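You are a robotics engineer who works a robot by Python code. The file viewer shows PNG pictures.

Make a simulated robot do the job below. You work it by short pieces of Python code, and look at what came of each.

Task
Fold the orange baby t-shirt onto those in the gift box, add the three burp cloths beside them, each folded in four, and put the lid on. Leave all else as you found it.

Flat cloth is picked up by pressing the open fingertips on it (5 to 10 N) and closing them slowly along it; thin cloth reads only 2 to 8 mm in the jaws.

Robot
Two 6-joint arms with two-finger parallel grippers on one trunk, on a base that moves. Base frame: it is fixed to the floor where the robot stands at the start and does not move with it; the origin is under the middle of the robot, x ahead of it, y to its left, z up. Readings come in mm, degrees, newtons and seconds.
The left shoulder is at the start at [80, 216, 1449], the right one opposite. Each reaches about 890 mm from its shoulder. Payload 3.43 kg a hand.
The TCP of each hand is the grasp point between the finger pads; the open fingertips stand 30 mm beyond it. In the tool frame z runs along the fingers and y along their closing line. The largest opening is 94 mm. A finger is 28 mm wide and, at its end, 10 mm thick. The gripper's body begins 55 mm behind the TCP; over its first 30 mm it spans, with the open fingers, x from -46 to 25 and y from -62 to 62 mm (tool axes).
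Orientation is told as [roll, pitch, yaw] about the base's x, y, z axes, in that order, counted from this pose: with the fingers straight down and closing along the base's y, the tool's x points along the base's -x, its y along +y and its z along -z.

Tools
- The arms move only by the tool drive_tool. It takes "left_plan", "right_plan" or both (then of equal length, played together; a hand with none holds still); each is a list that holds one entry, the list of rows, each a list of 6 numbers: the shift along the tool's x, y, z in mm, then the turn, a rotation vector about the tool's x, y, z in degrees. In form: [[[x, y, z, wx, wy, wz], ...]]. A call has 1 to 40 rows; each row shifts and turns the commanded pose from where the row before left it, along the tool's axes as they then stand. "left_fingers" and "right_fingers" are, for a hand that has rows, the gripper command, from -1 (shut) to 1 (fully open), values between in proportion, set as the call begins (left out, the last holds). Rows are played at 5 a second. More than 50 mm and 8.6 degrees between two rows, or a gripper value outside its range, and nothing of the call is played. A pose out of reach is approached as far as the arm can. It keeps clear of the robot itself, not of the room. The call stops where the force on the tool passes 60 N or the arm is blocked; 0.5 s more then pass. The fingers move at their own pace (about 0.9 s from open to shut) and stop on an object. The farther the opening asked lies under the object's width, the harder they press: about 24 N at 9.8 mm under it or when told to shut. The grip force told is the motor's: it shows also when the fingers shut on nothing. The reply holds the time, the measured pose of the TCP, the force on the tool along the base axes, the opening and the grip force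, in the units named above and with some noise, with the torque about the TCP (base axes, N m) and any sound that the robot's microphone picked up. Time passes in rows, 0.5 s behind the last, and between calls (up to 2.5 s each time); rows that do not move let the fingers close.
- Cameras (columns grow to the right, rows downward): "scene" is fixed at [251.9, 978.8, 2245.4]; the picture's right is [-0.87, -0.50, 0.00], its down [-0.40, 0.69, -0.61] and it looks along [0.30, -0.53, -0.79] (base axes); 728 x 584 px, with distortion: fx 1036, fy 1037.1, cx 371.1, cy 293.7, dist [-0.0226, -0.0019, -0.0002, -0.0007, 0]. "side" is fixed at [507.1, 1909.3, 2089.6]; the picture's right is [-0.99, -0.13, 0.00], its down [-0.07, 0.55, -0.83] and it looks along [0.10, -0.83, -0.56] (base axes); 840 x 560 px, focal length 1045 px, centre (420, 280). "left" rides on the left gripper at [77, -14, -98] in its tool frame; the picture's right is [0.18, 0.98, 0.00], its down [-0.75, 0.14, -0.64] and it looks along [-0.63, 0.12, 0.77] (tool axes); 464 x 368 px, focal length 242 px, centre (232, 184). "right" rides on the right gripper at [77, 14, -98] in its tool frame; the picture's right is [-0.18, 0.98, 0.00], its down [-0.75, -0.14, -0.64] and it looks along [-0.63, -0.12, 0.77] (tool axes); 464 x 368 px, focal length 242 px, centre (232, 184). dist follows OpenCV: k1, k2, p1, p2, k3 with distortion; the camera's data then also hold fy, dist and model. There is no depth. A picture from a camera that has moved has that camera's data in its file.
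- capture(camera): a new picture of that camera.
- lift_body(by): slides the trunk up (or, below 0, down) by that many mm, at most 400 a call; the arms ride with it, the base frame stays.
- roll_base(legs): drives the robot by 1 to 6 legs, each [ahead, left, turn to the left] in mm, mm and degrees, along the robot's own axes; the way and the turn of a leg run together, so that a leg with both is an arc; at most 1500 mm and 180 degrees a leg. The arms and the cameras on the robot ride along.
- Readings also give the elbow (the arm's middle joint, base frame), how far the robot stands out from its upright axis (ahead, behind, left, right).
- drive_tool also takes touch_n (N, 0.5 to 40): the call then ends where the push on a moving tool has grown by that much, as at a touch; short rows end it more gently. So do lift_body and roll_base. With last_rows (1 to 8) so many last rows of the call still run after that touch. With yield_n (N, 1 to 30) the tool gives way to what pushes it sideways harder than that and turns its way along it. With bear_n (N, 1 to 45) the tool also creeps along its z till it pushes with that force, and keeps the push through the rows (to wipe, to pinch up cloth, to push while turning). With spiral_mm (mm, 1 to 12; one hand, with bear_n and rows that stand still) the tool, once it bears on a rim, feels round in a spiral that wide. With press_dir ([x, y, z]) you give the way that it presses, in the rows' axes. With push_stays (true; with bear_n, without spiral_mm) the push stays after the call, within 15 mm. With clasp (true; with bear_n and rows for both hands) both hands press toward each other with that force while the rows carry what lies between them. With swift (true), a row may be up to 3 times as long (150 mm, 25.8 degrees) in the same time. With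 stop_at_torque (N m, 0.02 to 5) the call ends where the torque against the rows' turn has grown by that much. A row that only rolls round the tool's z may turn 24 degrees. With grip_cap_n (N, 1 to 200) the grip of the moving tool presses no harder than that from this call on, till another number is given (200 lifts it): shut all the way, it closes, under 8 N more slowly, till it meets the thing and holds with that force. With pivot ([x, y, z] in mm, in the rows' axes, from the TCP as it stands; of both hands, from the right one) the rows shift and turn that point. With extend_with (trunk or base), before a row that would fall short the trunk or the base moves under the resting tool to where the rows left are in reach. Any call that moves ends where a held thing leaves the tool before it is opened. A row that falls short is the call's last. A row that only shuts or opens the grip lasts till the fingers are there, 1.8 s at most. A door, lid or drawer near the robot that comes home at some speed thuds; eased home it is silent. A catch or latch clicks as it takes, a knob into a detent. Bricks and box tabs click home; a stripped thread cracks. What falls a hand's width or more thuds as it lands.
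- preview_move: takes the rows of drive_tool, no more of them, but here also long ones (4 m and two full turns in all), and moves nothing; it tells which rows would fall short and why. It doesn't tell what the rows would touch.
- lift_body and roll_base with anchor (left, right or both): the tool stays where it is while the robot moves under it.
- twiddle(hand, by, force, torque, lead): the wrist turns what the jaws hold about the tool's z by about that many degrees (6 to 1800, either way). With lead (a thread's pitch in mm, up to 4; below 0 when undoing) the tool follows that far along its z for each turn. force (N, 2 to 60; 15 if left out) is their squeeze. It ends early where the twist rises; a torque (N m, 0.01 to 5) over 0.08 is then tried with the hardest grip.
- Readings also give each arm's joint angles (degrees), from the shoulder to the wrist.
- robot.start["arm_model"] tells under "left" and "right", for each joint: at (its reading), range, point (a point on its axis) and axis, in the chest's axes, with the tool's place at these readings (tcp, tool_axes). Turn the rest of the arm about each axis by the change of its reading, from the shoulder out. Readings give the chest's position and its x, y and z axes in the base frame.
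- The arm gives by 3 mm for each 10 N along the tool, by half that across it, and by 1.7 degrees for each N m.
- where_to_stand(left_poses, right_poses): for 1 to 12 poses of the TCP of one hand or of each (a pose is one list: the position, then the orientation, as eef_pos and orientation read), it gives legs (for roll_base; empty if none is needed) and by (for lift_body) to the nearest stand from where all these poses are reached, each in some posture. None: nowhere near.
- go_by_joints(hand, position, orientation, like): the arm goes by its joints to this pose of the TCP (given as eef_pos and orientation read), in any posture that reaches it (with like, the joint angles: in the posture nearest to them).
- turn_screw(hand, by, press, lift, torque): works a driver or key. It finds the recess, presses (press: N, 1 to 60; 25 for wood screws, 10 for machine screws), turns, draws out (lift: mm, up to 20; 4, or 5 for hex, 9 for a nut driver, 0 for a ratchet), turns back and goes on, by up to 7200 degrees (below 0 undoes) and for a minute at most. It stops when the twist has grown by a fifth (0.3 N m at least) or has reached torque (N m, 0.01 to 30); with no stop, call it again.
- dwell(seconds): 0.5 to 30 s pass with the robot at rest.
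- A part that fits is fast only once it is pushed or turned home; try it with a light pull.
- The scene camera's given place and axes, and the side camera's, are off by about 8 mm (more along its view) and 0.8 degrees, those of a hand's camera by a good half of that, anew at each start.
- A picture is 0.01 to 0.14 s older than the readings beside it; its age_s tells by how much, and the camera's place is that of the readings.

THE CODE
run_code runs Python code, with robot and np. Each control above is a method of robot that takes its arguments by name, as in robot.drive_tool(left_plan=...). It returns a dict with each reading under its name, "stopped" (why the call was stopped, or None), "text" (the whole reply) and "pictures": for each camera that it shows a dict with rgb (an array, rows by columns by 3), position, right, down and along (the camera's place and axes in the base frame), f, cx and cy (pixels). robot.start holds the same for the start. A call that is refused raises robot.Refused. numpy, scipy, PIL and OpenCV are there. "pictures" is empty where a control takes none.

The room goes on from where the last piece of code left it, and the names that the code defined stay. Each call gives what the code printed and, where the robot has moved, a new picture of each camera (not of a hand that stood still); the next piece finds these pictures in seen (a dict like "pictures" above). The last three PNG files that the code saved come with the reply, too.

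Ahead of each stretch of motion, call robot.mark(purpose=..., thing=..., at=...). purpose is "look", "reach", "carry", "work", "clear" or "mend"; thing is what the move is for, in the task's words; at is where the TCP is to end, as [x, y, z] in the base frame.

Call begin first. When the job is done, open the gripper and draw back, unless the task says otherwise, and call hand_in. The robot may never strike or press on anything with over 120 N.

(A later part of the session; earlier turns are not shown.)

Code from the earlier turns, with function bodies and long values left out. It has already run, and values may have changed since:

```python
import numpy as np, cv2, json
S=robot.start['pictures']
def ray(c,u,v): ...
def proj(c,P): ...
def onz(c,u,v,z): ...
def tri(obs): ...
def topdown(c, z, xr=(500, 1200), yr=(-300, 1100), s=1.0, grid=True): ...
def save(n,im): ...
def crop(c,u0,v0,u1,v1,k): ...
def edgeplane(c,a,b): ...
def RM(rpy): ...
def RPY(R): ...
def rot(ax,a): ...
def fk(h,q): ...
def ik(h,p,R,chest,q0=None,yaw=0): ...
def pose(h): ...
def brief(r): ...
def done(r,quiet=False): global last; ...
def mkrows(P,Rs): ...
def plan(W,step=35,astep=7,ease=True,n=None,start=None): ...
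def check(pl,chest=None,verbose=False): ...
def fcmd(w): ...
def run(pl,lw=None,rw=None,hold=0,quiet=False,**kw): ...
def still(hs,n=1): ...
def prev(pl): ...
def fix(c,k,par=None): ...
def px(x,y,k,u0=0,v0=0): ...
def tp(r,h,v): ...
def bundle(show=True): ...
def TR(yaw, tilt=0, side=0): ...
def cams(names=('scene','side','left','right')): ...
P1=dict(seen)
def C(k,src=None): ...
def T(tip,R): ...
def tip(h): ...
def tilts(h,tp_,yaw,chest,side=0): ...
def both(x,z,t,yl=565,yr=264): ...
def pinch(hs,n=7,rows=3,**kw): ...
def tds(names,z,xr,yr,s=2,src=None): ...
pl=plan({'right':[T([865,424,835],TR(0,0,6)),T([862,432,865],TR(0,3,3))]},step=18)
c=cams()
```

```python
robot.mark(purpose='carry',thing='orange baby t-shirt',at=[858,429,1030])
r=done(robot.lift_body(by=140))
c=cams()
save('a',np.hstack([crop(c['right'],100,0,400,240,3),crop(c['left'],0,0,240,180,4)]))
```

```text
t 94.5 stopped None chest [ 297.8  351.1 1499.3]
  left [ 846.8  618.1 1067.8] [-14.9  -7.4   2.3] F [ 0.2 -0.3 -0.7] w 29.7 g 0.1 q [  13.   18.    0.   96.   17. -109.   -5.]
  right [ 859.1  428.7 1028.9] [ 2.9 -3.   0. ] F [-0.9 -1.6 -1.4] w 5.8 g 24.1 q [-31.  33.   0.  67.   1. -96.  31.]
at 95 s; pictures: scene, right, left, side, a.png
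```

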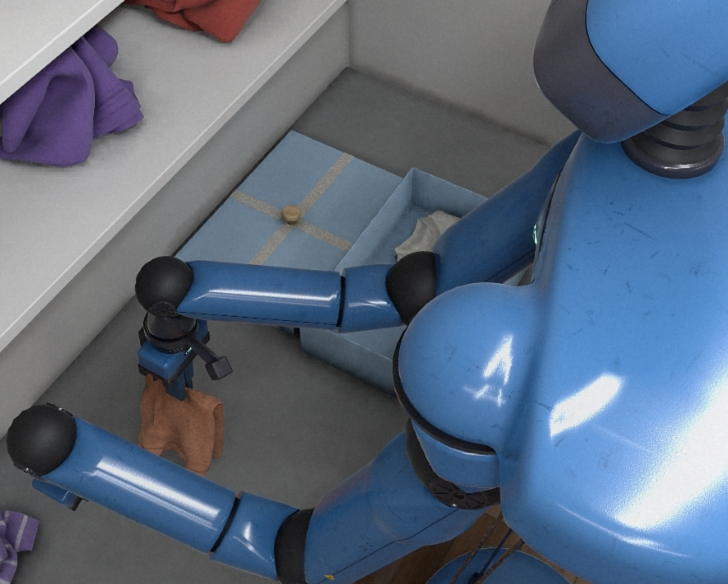

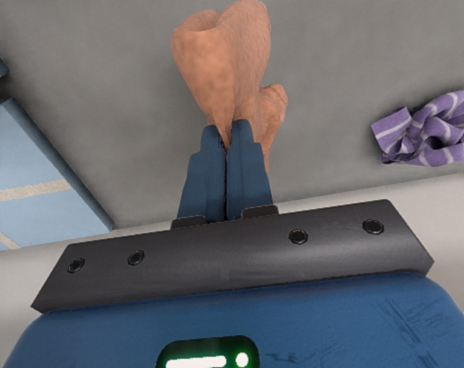

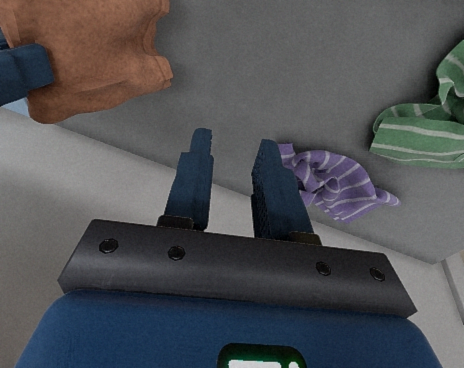

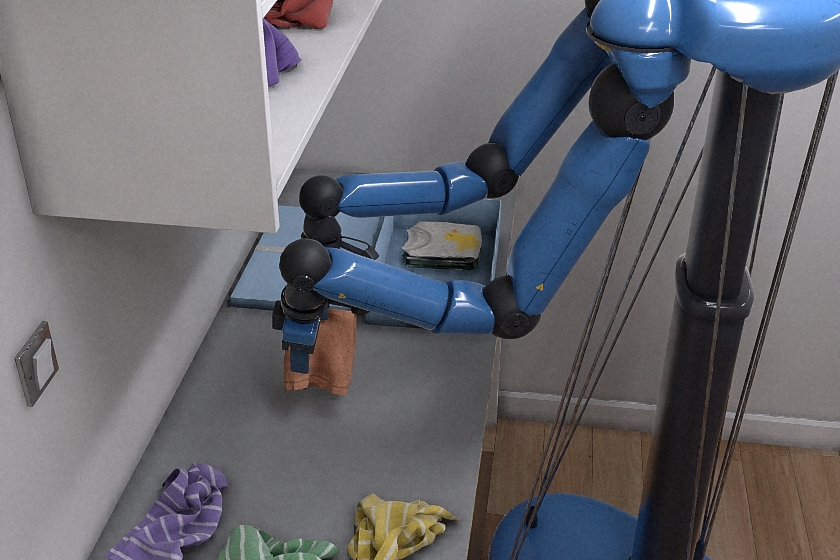

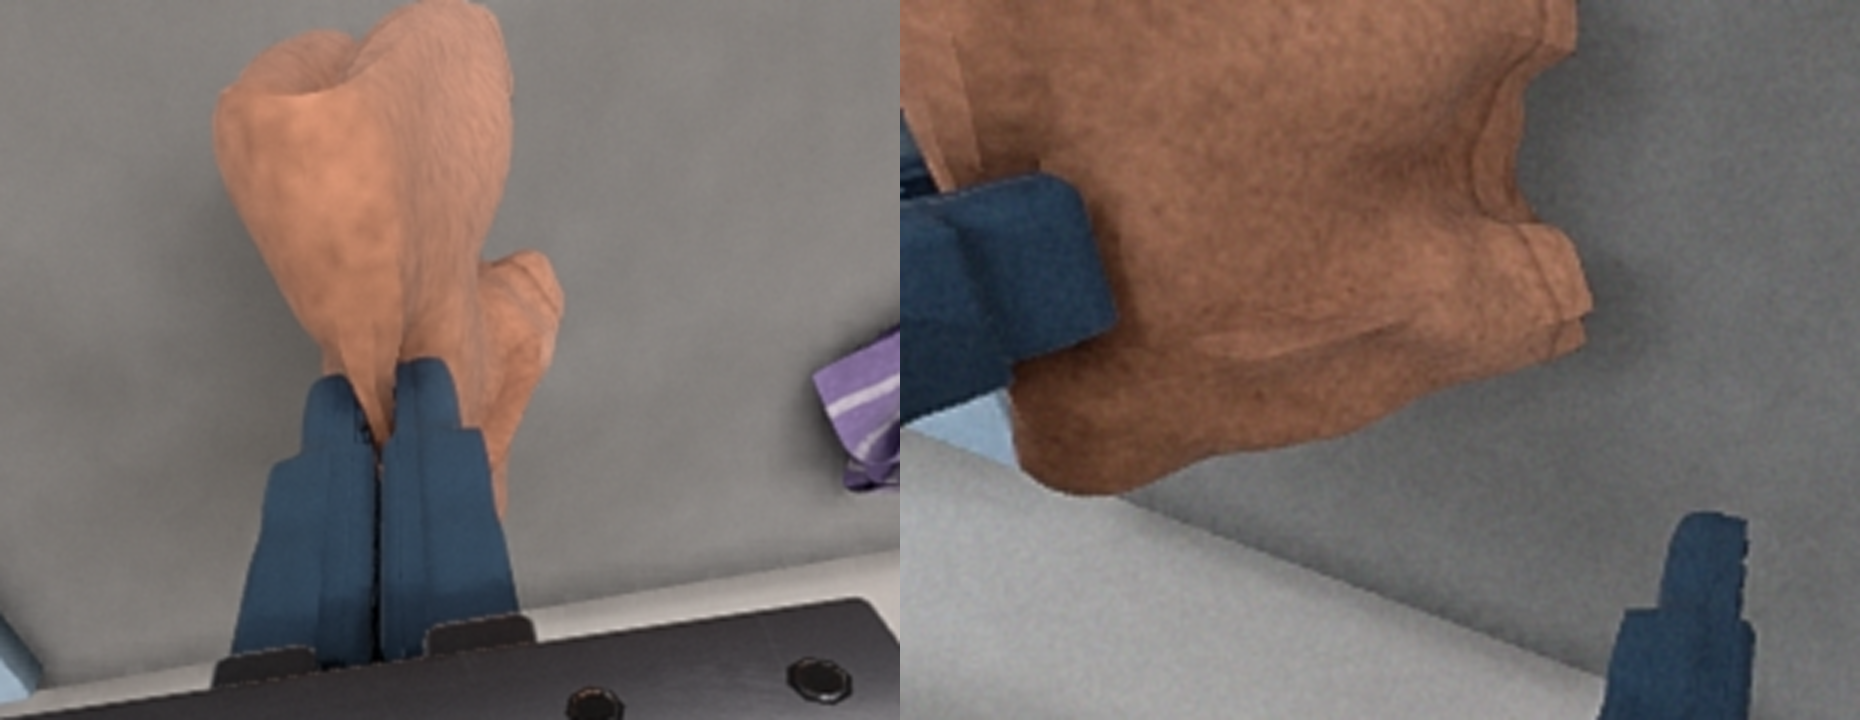

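```python
pl=plan({'right':[T([835,320,1060],TR(15,12)),T([790,130,1082],TR(50,22)),T([775,-60,1065],TR(84,16)),T([775,-113,1022],TR(90,8))]},step=30)
check(pl)
robot.mark(purpose='carry',thing='orange baby t-shirt',at=[771,-113,1052])
run(pl,hold=2)
c=cams()
save('a',np.hstack([crop(c['right'],60,0,400,240,3),crop(c['scene'],360,110,540,290,4)]))
```

```text
right rows 21 max err 0.0 at 12 lowest elbow [ 425.3  133.  1138.2] q min [ -31.    2.    0.   66.   -6. -109. -123.] max [ 35.  33.   0. 125.   9. -96.  31.]
t 99.4 stopped None chest [ 297.3  351.2 1499.3]
  left [ 846.1  617.8 1068.9] [-14.9  -7.4   2.3] F [ 0.1 -0.5 -1.3] w 29.7 g 0.0 q [  13.   18.    0.   96.   17. -109.   -5.]
  right [ 769.2 -112.7 1053.8] [-7.9  0.  89.9] F [-1.4 -0.5  0. ] w 5.6 g 24.2 q [  35.   16.    0.   98.    5. -108. -123.]
   right joints allow a turn about the tool's z of: [290.0, -50.0]
at 100 s; pictures: scene, right, side, a.png
```

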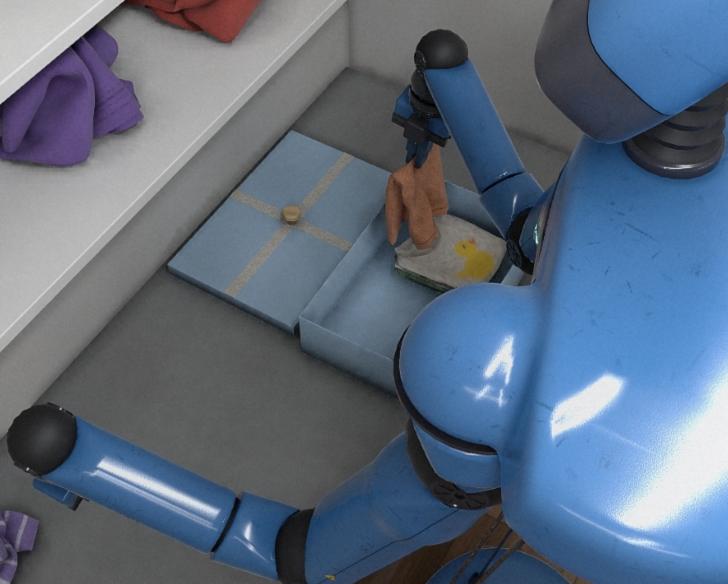

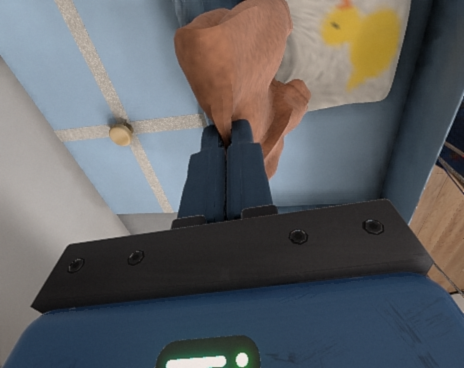

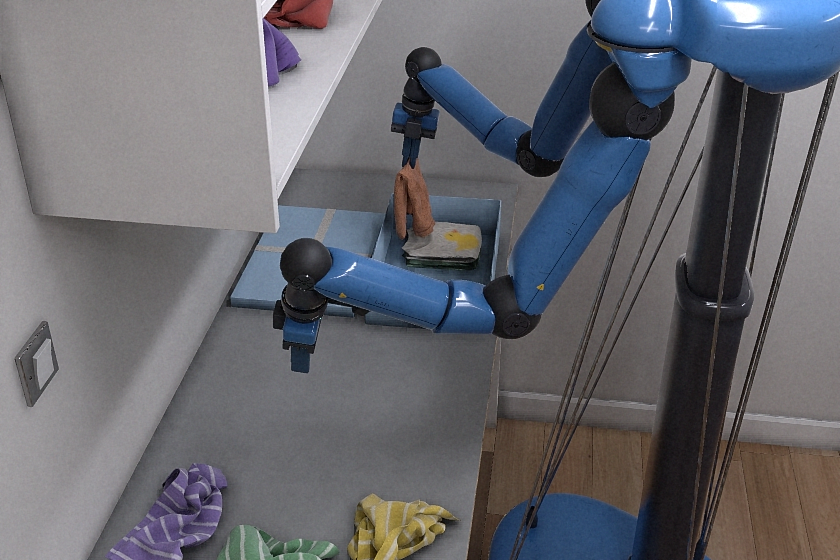

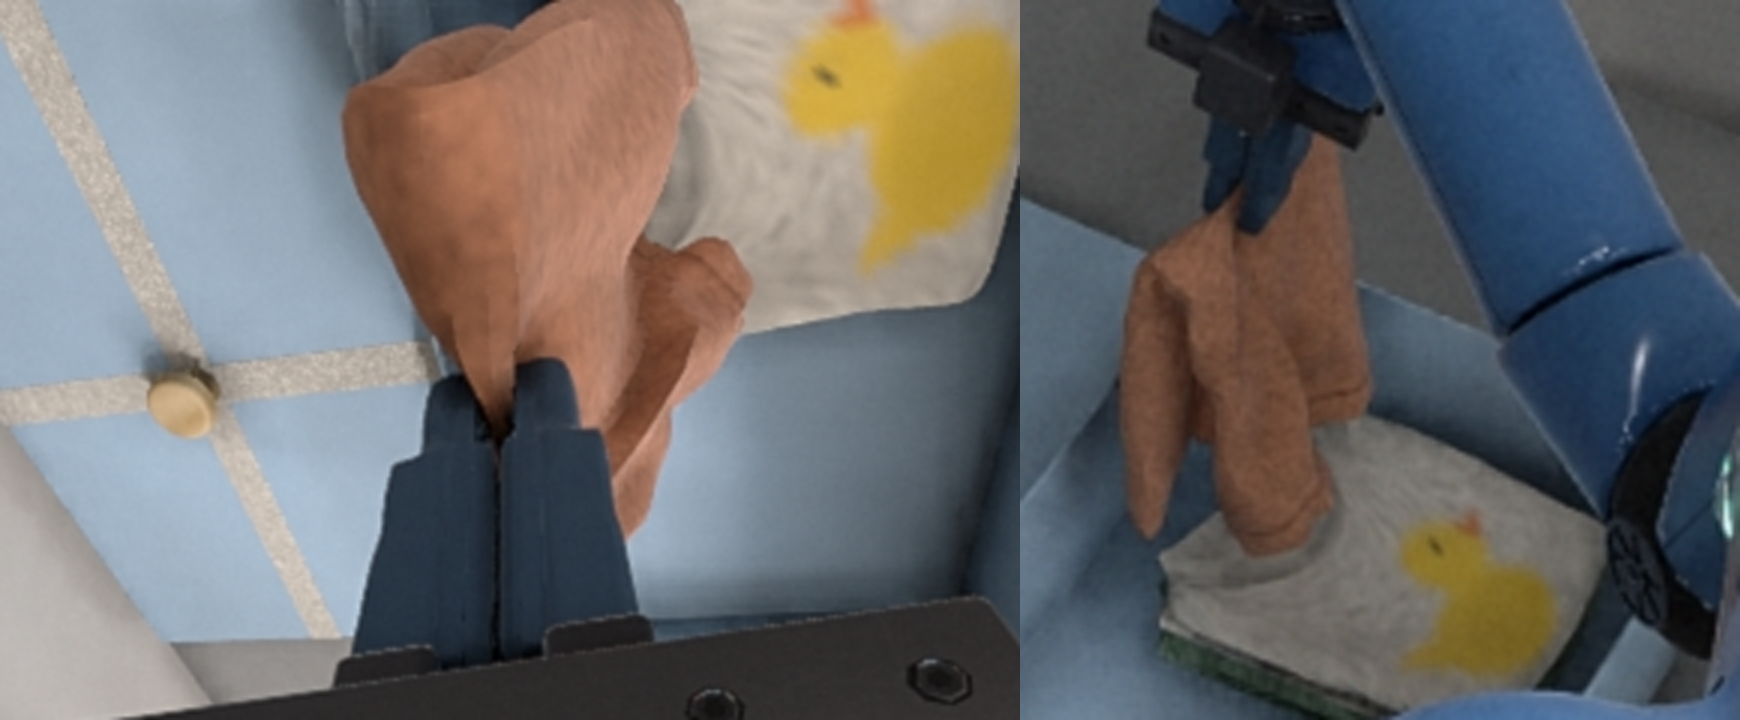

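```python
save('a',np.hstack([crop(c['side'],380,150,500,280,7),cv2.resize(crop(c['scene'],370,150,500,280,7),(910,910))]))
print(tri([(C('scene',c),423.7,248.2),(C('side',c),421,236)]),tri([(C('scene',c),392.5,244),(C('side',c),401,238)]))
print(tri([(C('scene',c),*px(1553-1020,546,4,360,110)),(C('right',c),*px(824,75,3,60,0))]), tri([(C('scene',S),464,247),(C('right',c),*px(824,75,3,60,0))]))
```

```text
(array([737.2, -81.9, 859.6]), [4.9, 4.9]) (array([781.4, -53.8, 869.9]), [1.6, 1.6])
(array([ 658.7, -142.6,  844.1]), [28.2, 28.2]) (array([ 681.1, -131.6,  839.2]), [2.8, 2.8])
at 100 s; pictures: a.png
```

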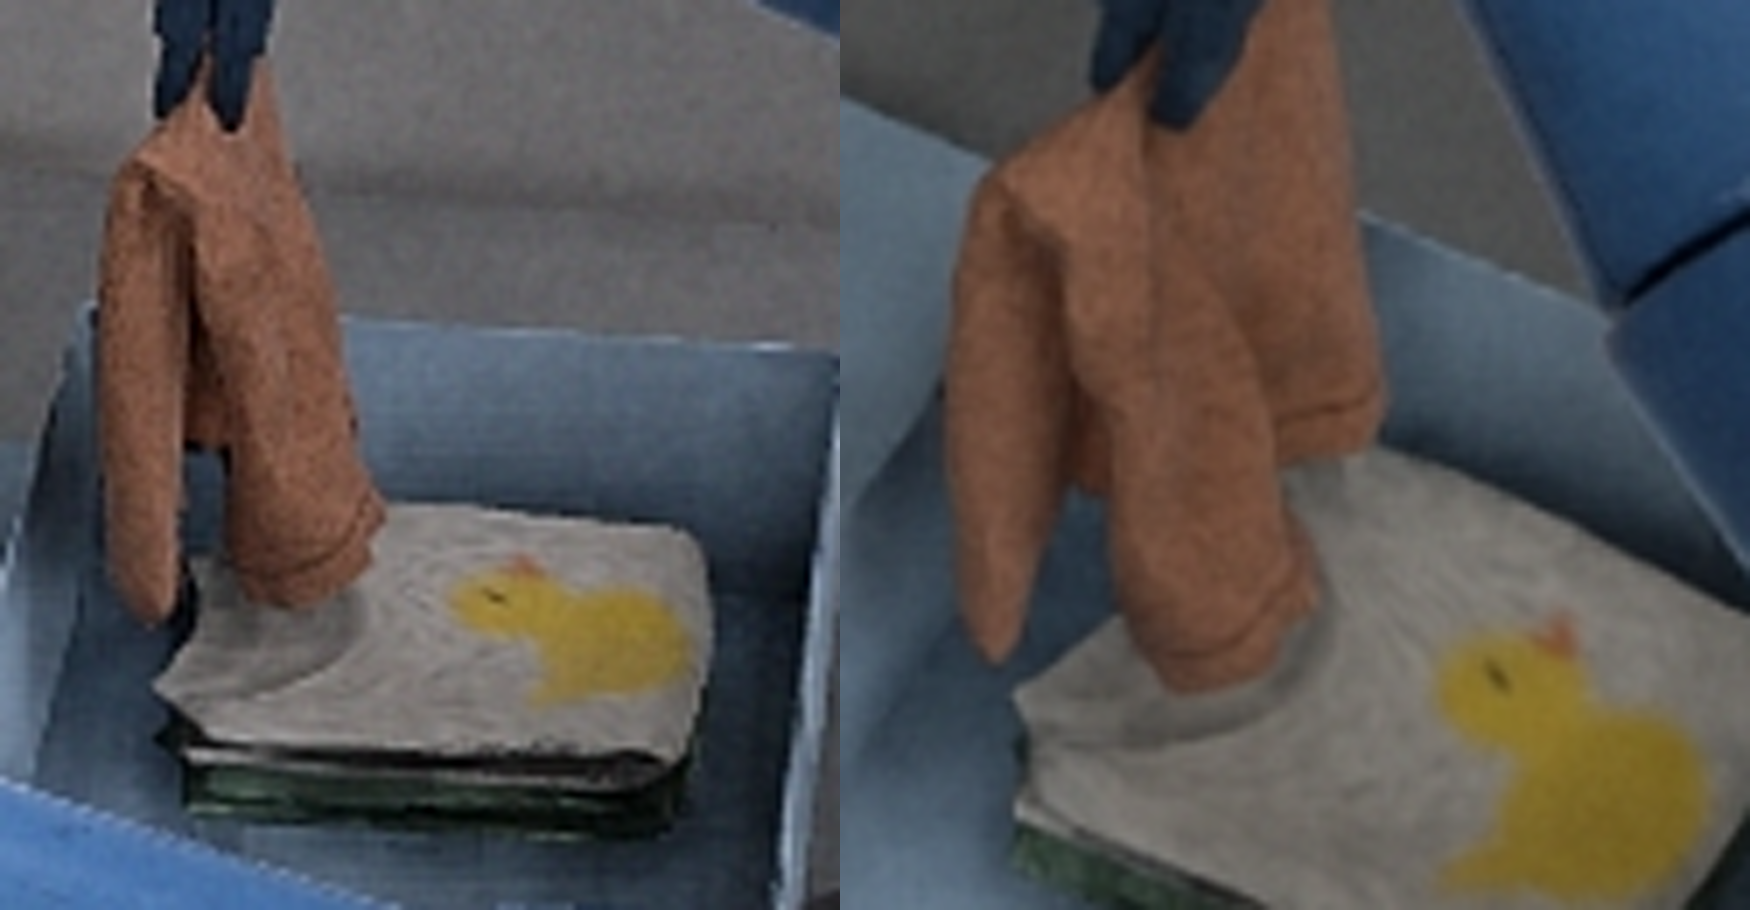

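```python
pl=plan({'right':[T([803,-113,1012],TR(90,7)),T([798,-113,998],TR(90,6)),T([770,-113,992],TR(90,5)),T([733,-113,977],TR(90,3)),T([692,-113,942],TR(90,1))]},step=14)
check(pl)
robot.mark(purpose='carry',thing='orange baby t-shirt',at=[692,-113,972])
run(pl)
c=cams()
save('a',np.hstack([crop(c['side'],380,150,500,280,7),crop(c['scene'],370,170,520,300,7)]))
```

```text
right rows 14 max err 0.0 at 7 lowest elbow [ 439.9   85.9 1144. ] q min [  32.    7.    0.   89.    1. -107. -129.] max [  39.   20.    0.   98.    5. -102. -121.]
t 102.7 stopped None chest [ 297.4  351.  1499.3]
  left [ 846.2  617.7 1068.9] [-14.9  -7.4   2.3] F [ 0.2 -0.4 -1.3] w 29.7 g 0.2 q [  13.   18.    0.   96.   17. -109.   -5.]
  right [ 691.5 -113.   971.5] [-1.2  0.  89.8] F [-1.3 -0.6  0.7] w 5.6 g 24.2 q [  39.    7.    0.   96.    1. -102. -128.]
   right joints allow a turn about the tool's z of: [300.0, -40.0]
at 103 s; pictures: scene, right, side, a.png
```

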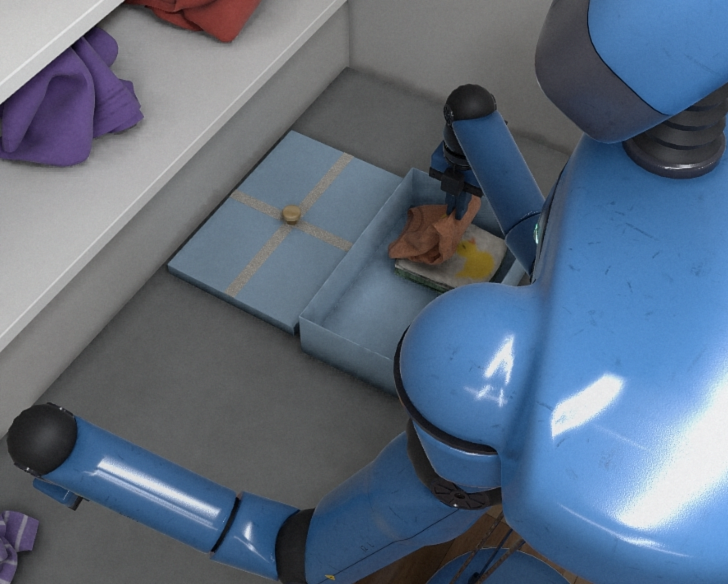

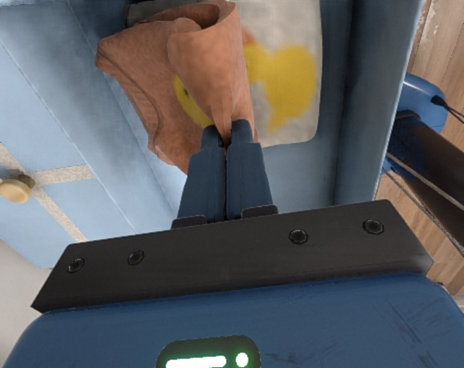

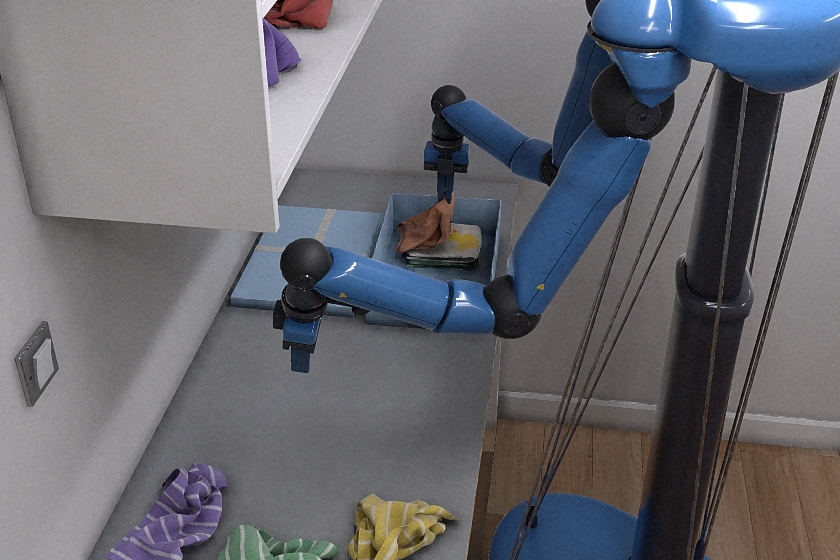

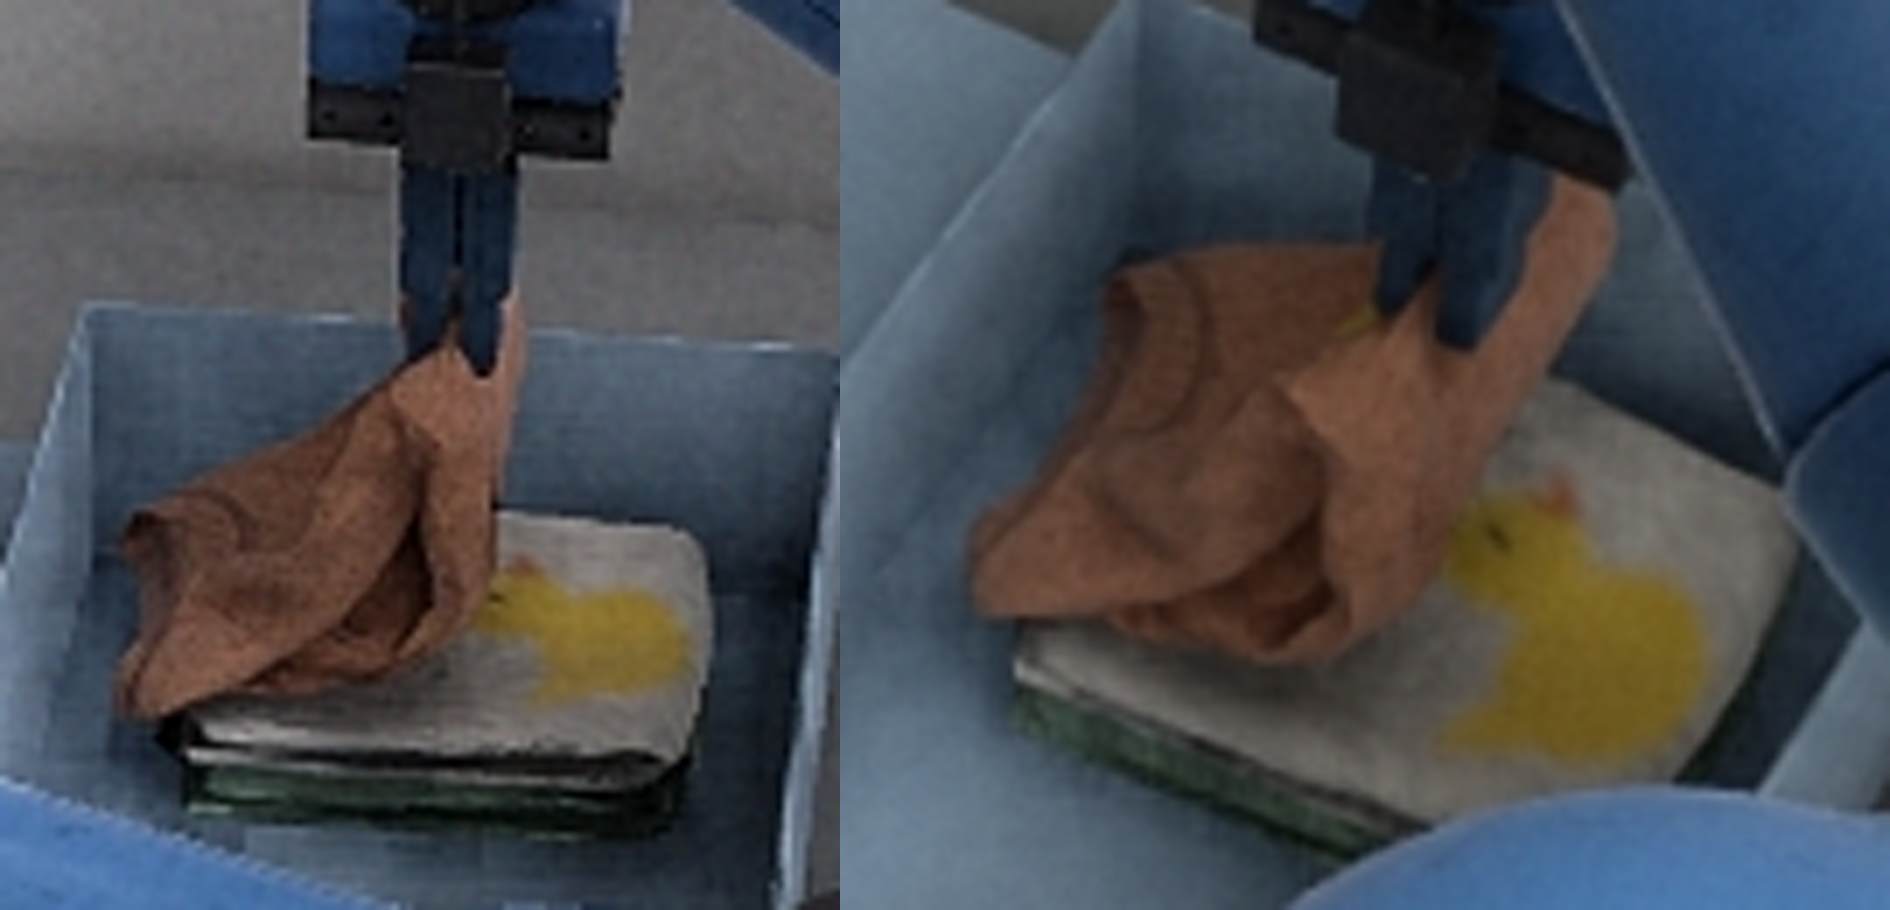

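```python
pl=plan({'right':[T([652,-113,906],TR(90,0)),T([621,-113,868],TR(90,0))]},step=14)
check(pl)
robot.mark(purpose='carry',thing='orange baby t-shirt',at=[621,-113,898])
run(pl)
c=cams()
save('a',np.hstack([crop(c['side'],380,170,510,290,7),crop(c['scene'],370,180,530,300,7)]))
```

```text
right rows 9 max err 0.0 at 0 lowest elbow [ 398.7  114.3 1136.4] q min [  39.   -1.    0.   92.   -0. -102. -136.] max [  46.    7.    0.   96.    1.  -91. -128.]
t 104.7 stopped None chest [ 297.5  351.  1499.4]
  left [ 846.3  617.8 1068.9] [-14.9  -7.4   2.3] F [ 0.3 -0.5 -1.4] w 29.7 g 0.0 q [  13.   18.    0.   96.   17. -109.   -5.]
  right [ 620.8 -113.1  898.5] [ 0.   0.1 90. ] F [0.7 0.1 0.7] w 5.7 g 24.0 q [  46.   -1.    0.   92.   -0.  -91. -136.]
   right joints allow a turn about the tool's z of: [300.0, -30.0]
at 105 s; pictures: scene, right, side
```

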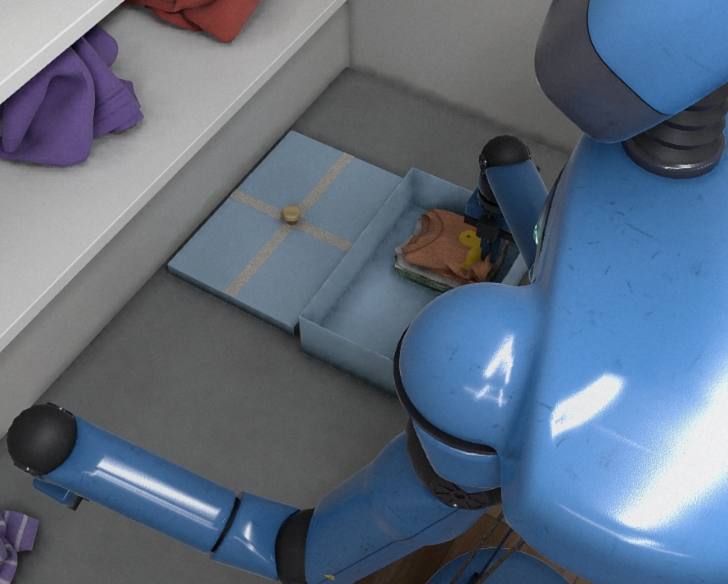

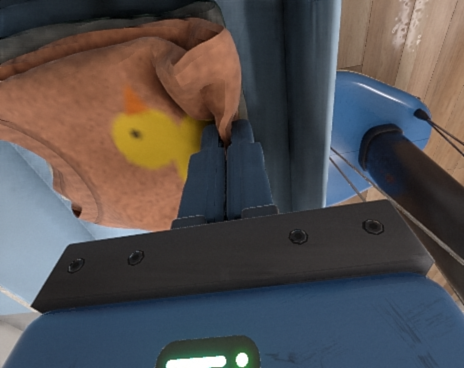

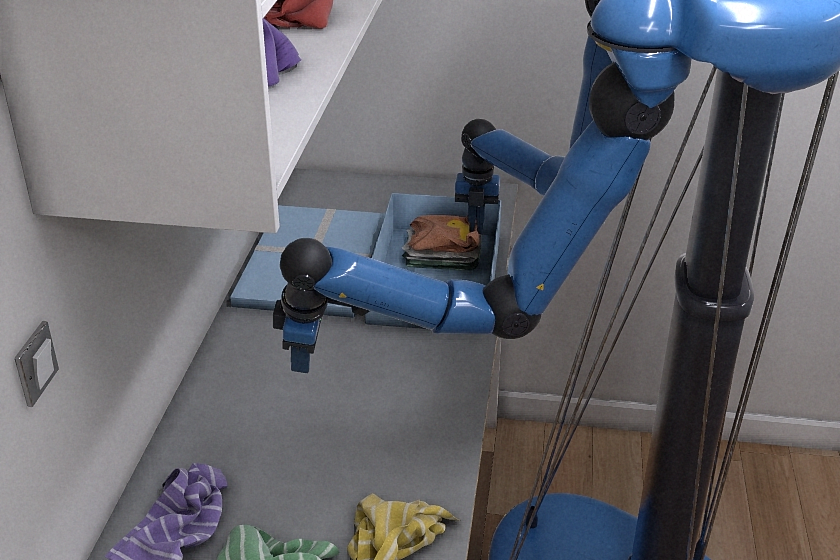

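```python
run(plan({'right':[T([624,-113,866],TR(90,22))]},n=4,ease=False),quiet=True)
robot.mark(purpose='clear',thing='orange baby t-shirt',at=[640,-100,990])
run(plan({'right':[T([626,-113,870],TR(90,14)),T([622,-113,878],TR(90,6))]},n=3,ease=False),rw=24,quiet=True)
pl=plan({'right':[T([616,-113,905],TR(90,5)),T([625,-105,965],TR(85,8))]},step=25)
run(pl)
c=cams()
save('a',np.hstack([crop(c['side'],380,180,510,290,7),crop(c['scene'],370,190,530,300,7)]))
```

```text
t 108.9 stopped None chest [ 297.6  350.9 1499.3]
  left [ 846.4  617.7 1068.9] [-14.9  -7.4   2.3] F [ 0.4  0.1 -0.9] w 29.7 g 0.0 q [  13.   18.    0.   96.   17. -109.   -5.]
  right [ 621.3 -104.4  994.7] [-8.  -0.6 84.7] F [-1.5 -0.7 -0.7] w 23.5 g 0.1 q [  48.   -5.    0.  112.    6. -102. -131.]
   right joints allow a turn about the tool's z of: [300.0, -40.0]
at 109 s; pictures: scene, right, side
```

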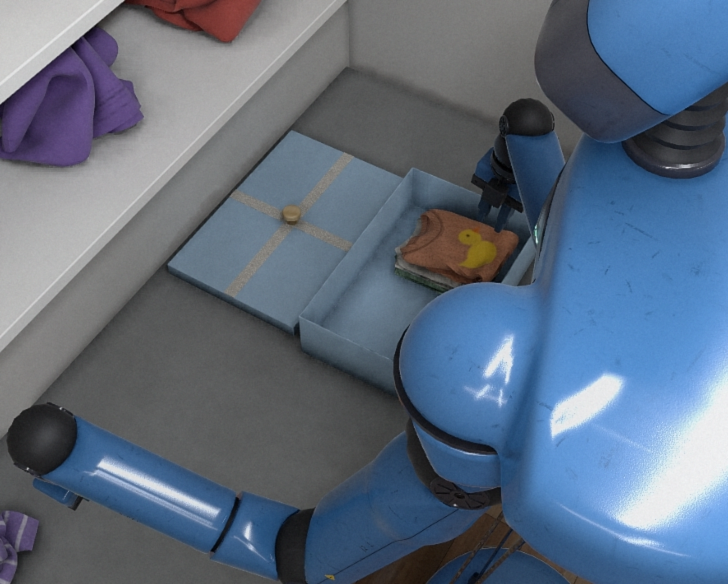

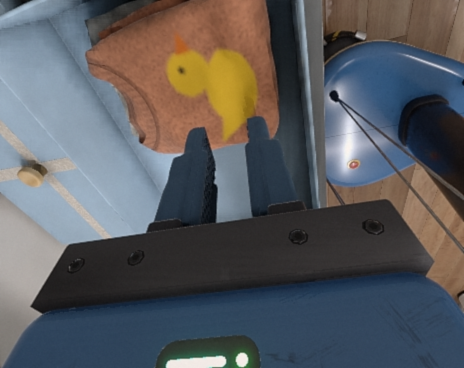

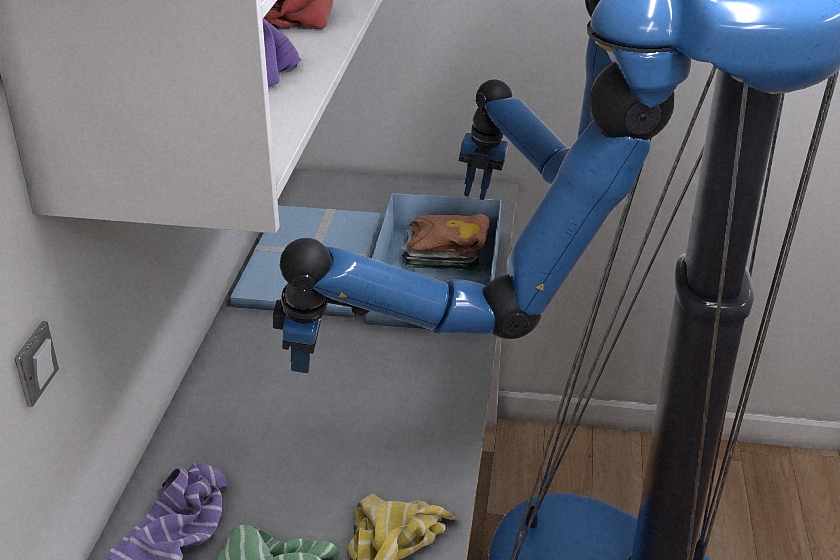

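```python
save('a',np.hstack([crop(c['side'],380,180,510,290,7),crop(c['scene'],370,190,530,300,7)]))
save('td',tds(['scene','right'],862,(550,850),(-250,50),2.5,src=c))
print(tri([(C('scene',c),467,236),(C('right',c),181,70)]))
save('b',np.vstack([crop(c['side'],90,440,480,560,4),crop(P1['left'],30,0,420,130,4)]))
```

```text
(array([ 675.7, -131.2,  873.6]), [0.9, 0.9])
at 109 s; pictures: td.png, b.png
```

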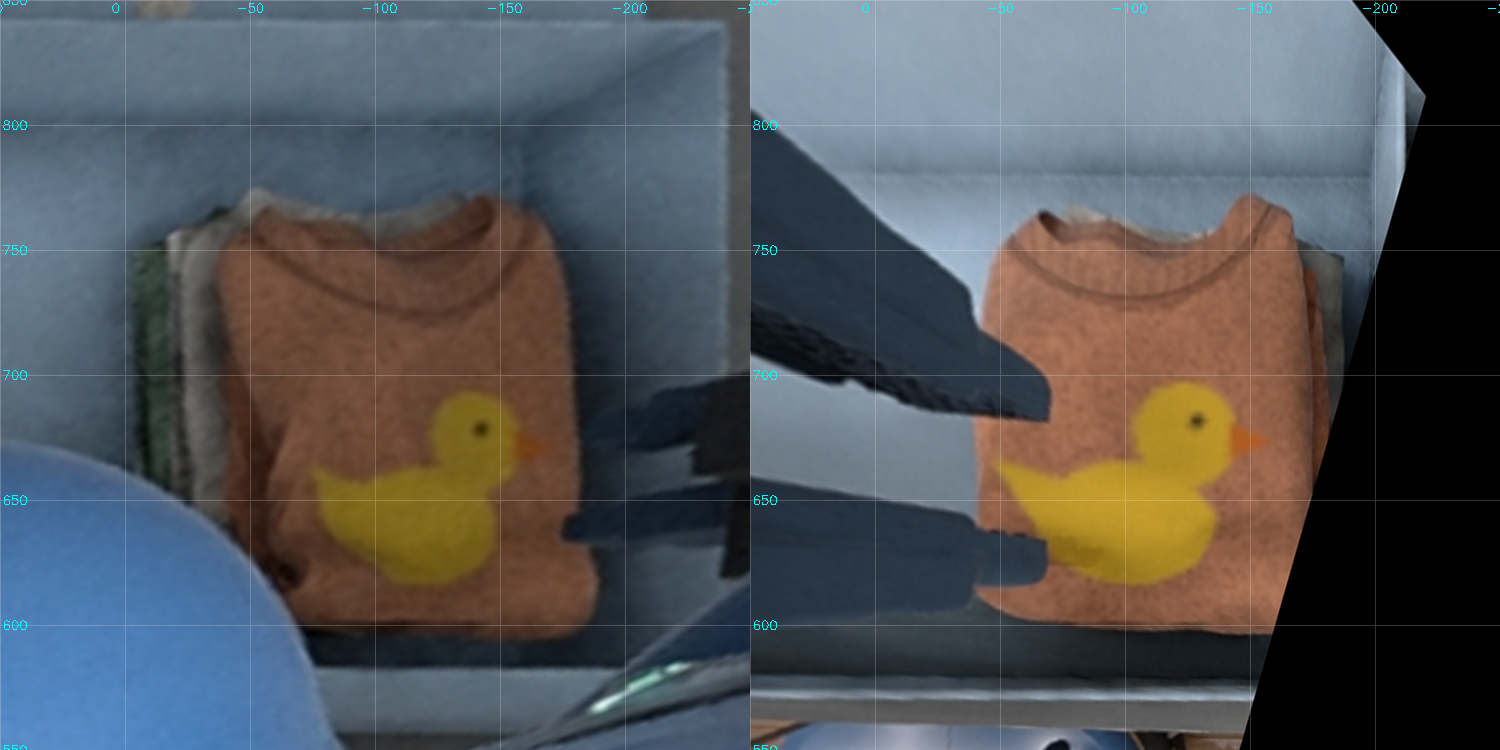

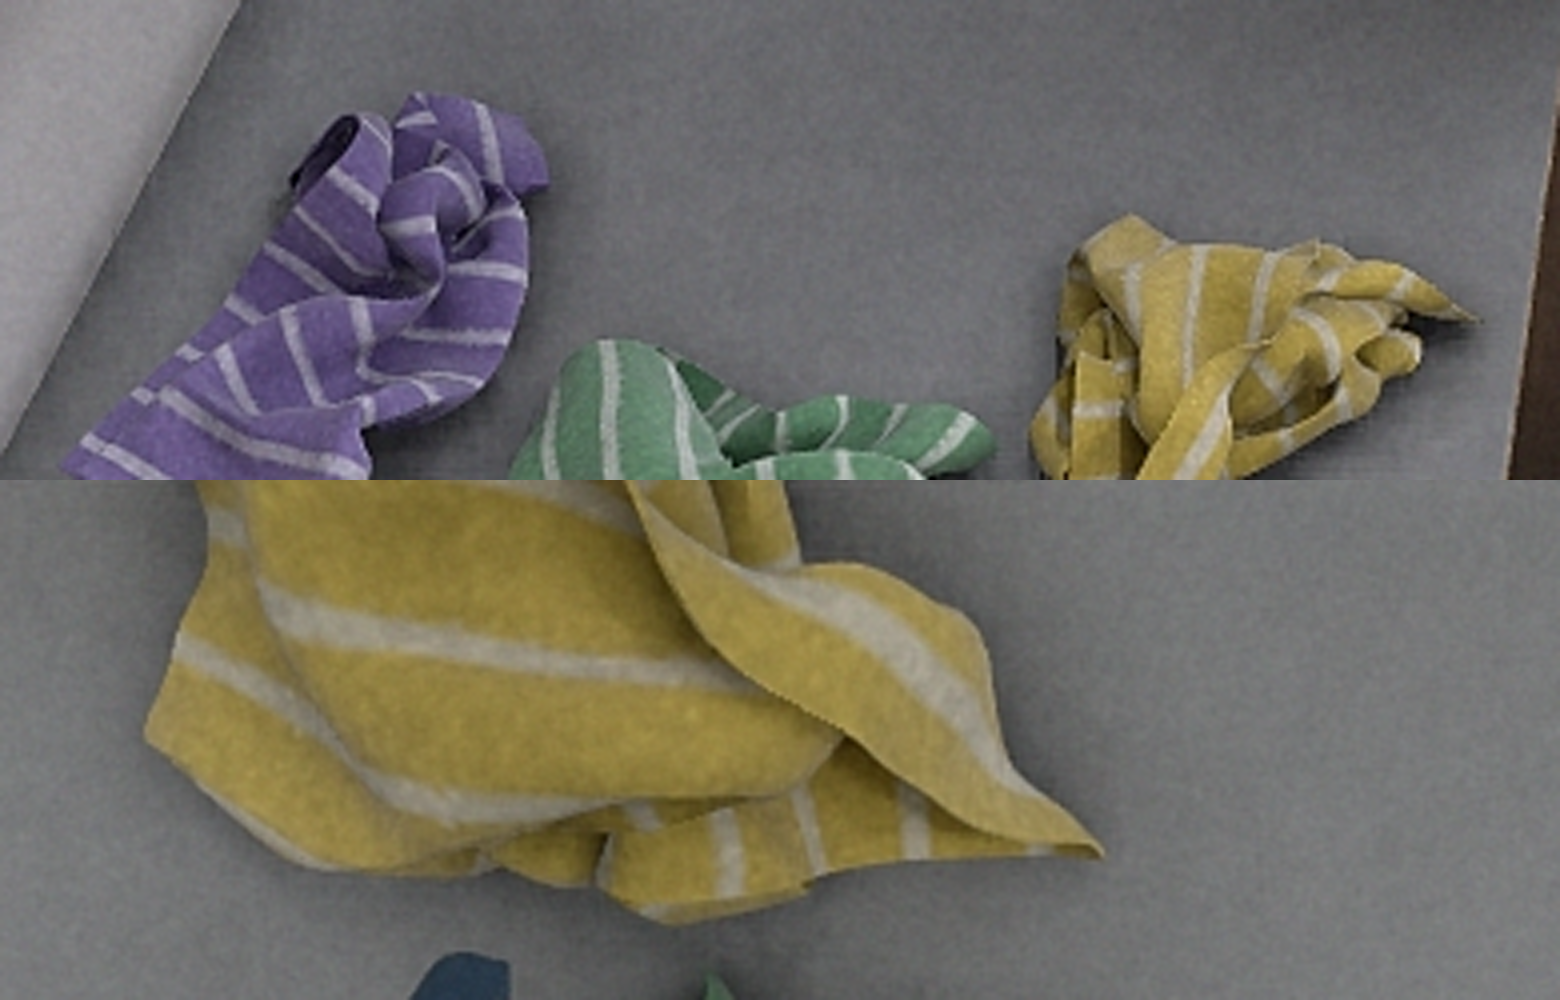

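```python
pl=plan({'left':[T([740,700,1000],TR(0,6,-4)),T([655,765,950],TR(0,0,0))],
         'right':[T([660,100,985],TR(50,14)),T([700,300,975],TR(10,12))]})
check(pl)
robot.mark(purpose='reach',thing='yellow burp cloth',at=[655,765,980])
run(pl,lw=94,rw=60)
c=cams()
save('a',crop(c['left'],40,0,424,240,4))
save('b',crop(c['side'],330,470,480,560,9))
```

```text
left rows 14 max err 0.0 at 2 lowest elbow [ 397.6  581.7 1136.1] q min [  13.   -2.    0.   96.   -0. -111.  -35.] max [  35.   18.    0.  110.   17. -105.   -5.]
right rows 14 max err 0.0 at 0 lowest elbow [ 376.8  136.8 1135.2] q min [ -31.  -19.    0.  112.   -6. -102. -131.] max [ 48.  -5.   0. 128.   8. -95.  20.]
t 112.1 stopped None chest [ 297.5  351.2 1499.3]
  left [655.2 765.4 978.9] [-0.3 -0.1  0. ] F [1.2 0.9 1. ] w 94.0 g 0.0 q [  36.   -2.    0.  107.    0. -105.  -36.]
  right [ 692.5  300.6 1003.3] [ -2.1 -11.7  10.4] F [-0.8 -1.4 -0.3] w 59.5 g 0.1 q [-31.  -5.   0. 114.  -6. -99.  20.]
   left joints allow a turn about the tool's z of: [130.0, -200.0] | right joints allow a turn about the tool's z of: [150.0, -190.0]
at 112 s; pictures: scene, right, left, side, a.png, b.png
```

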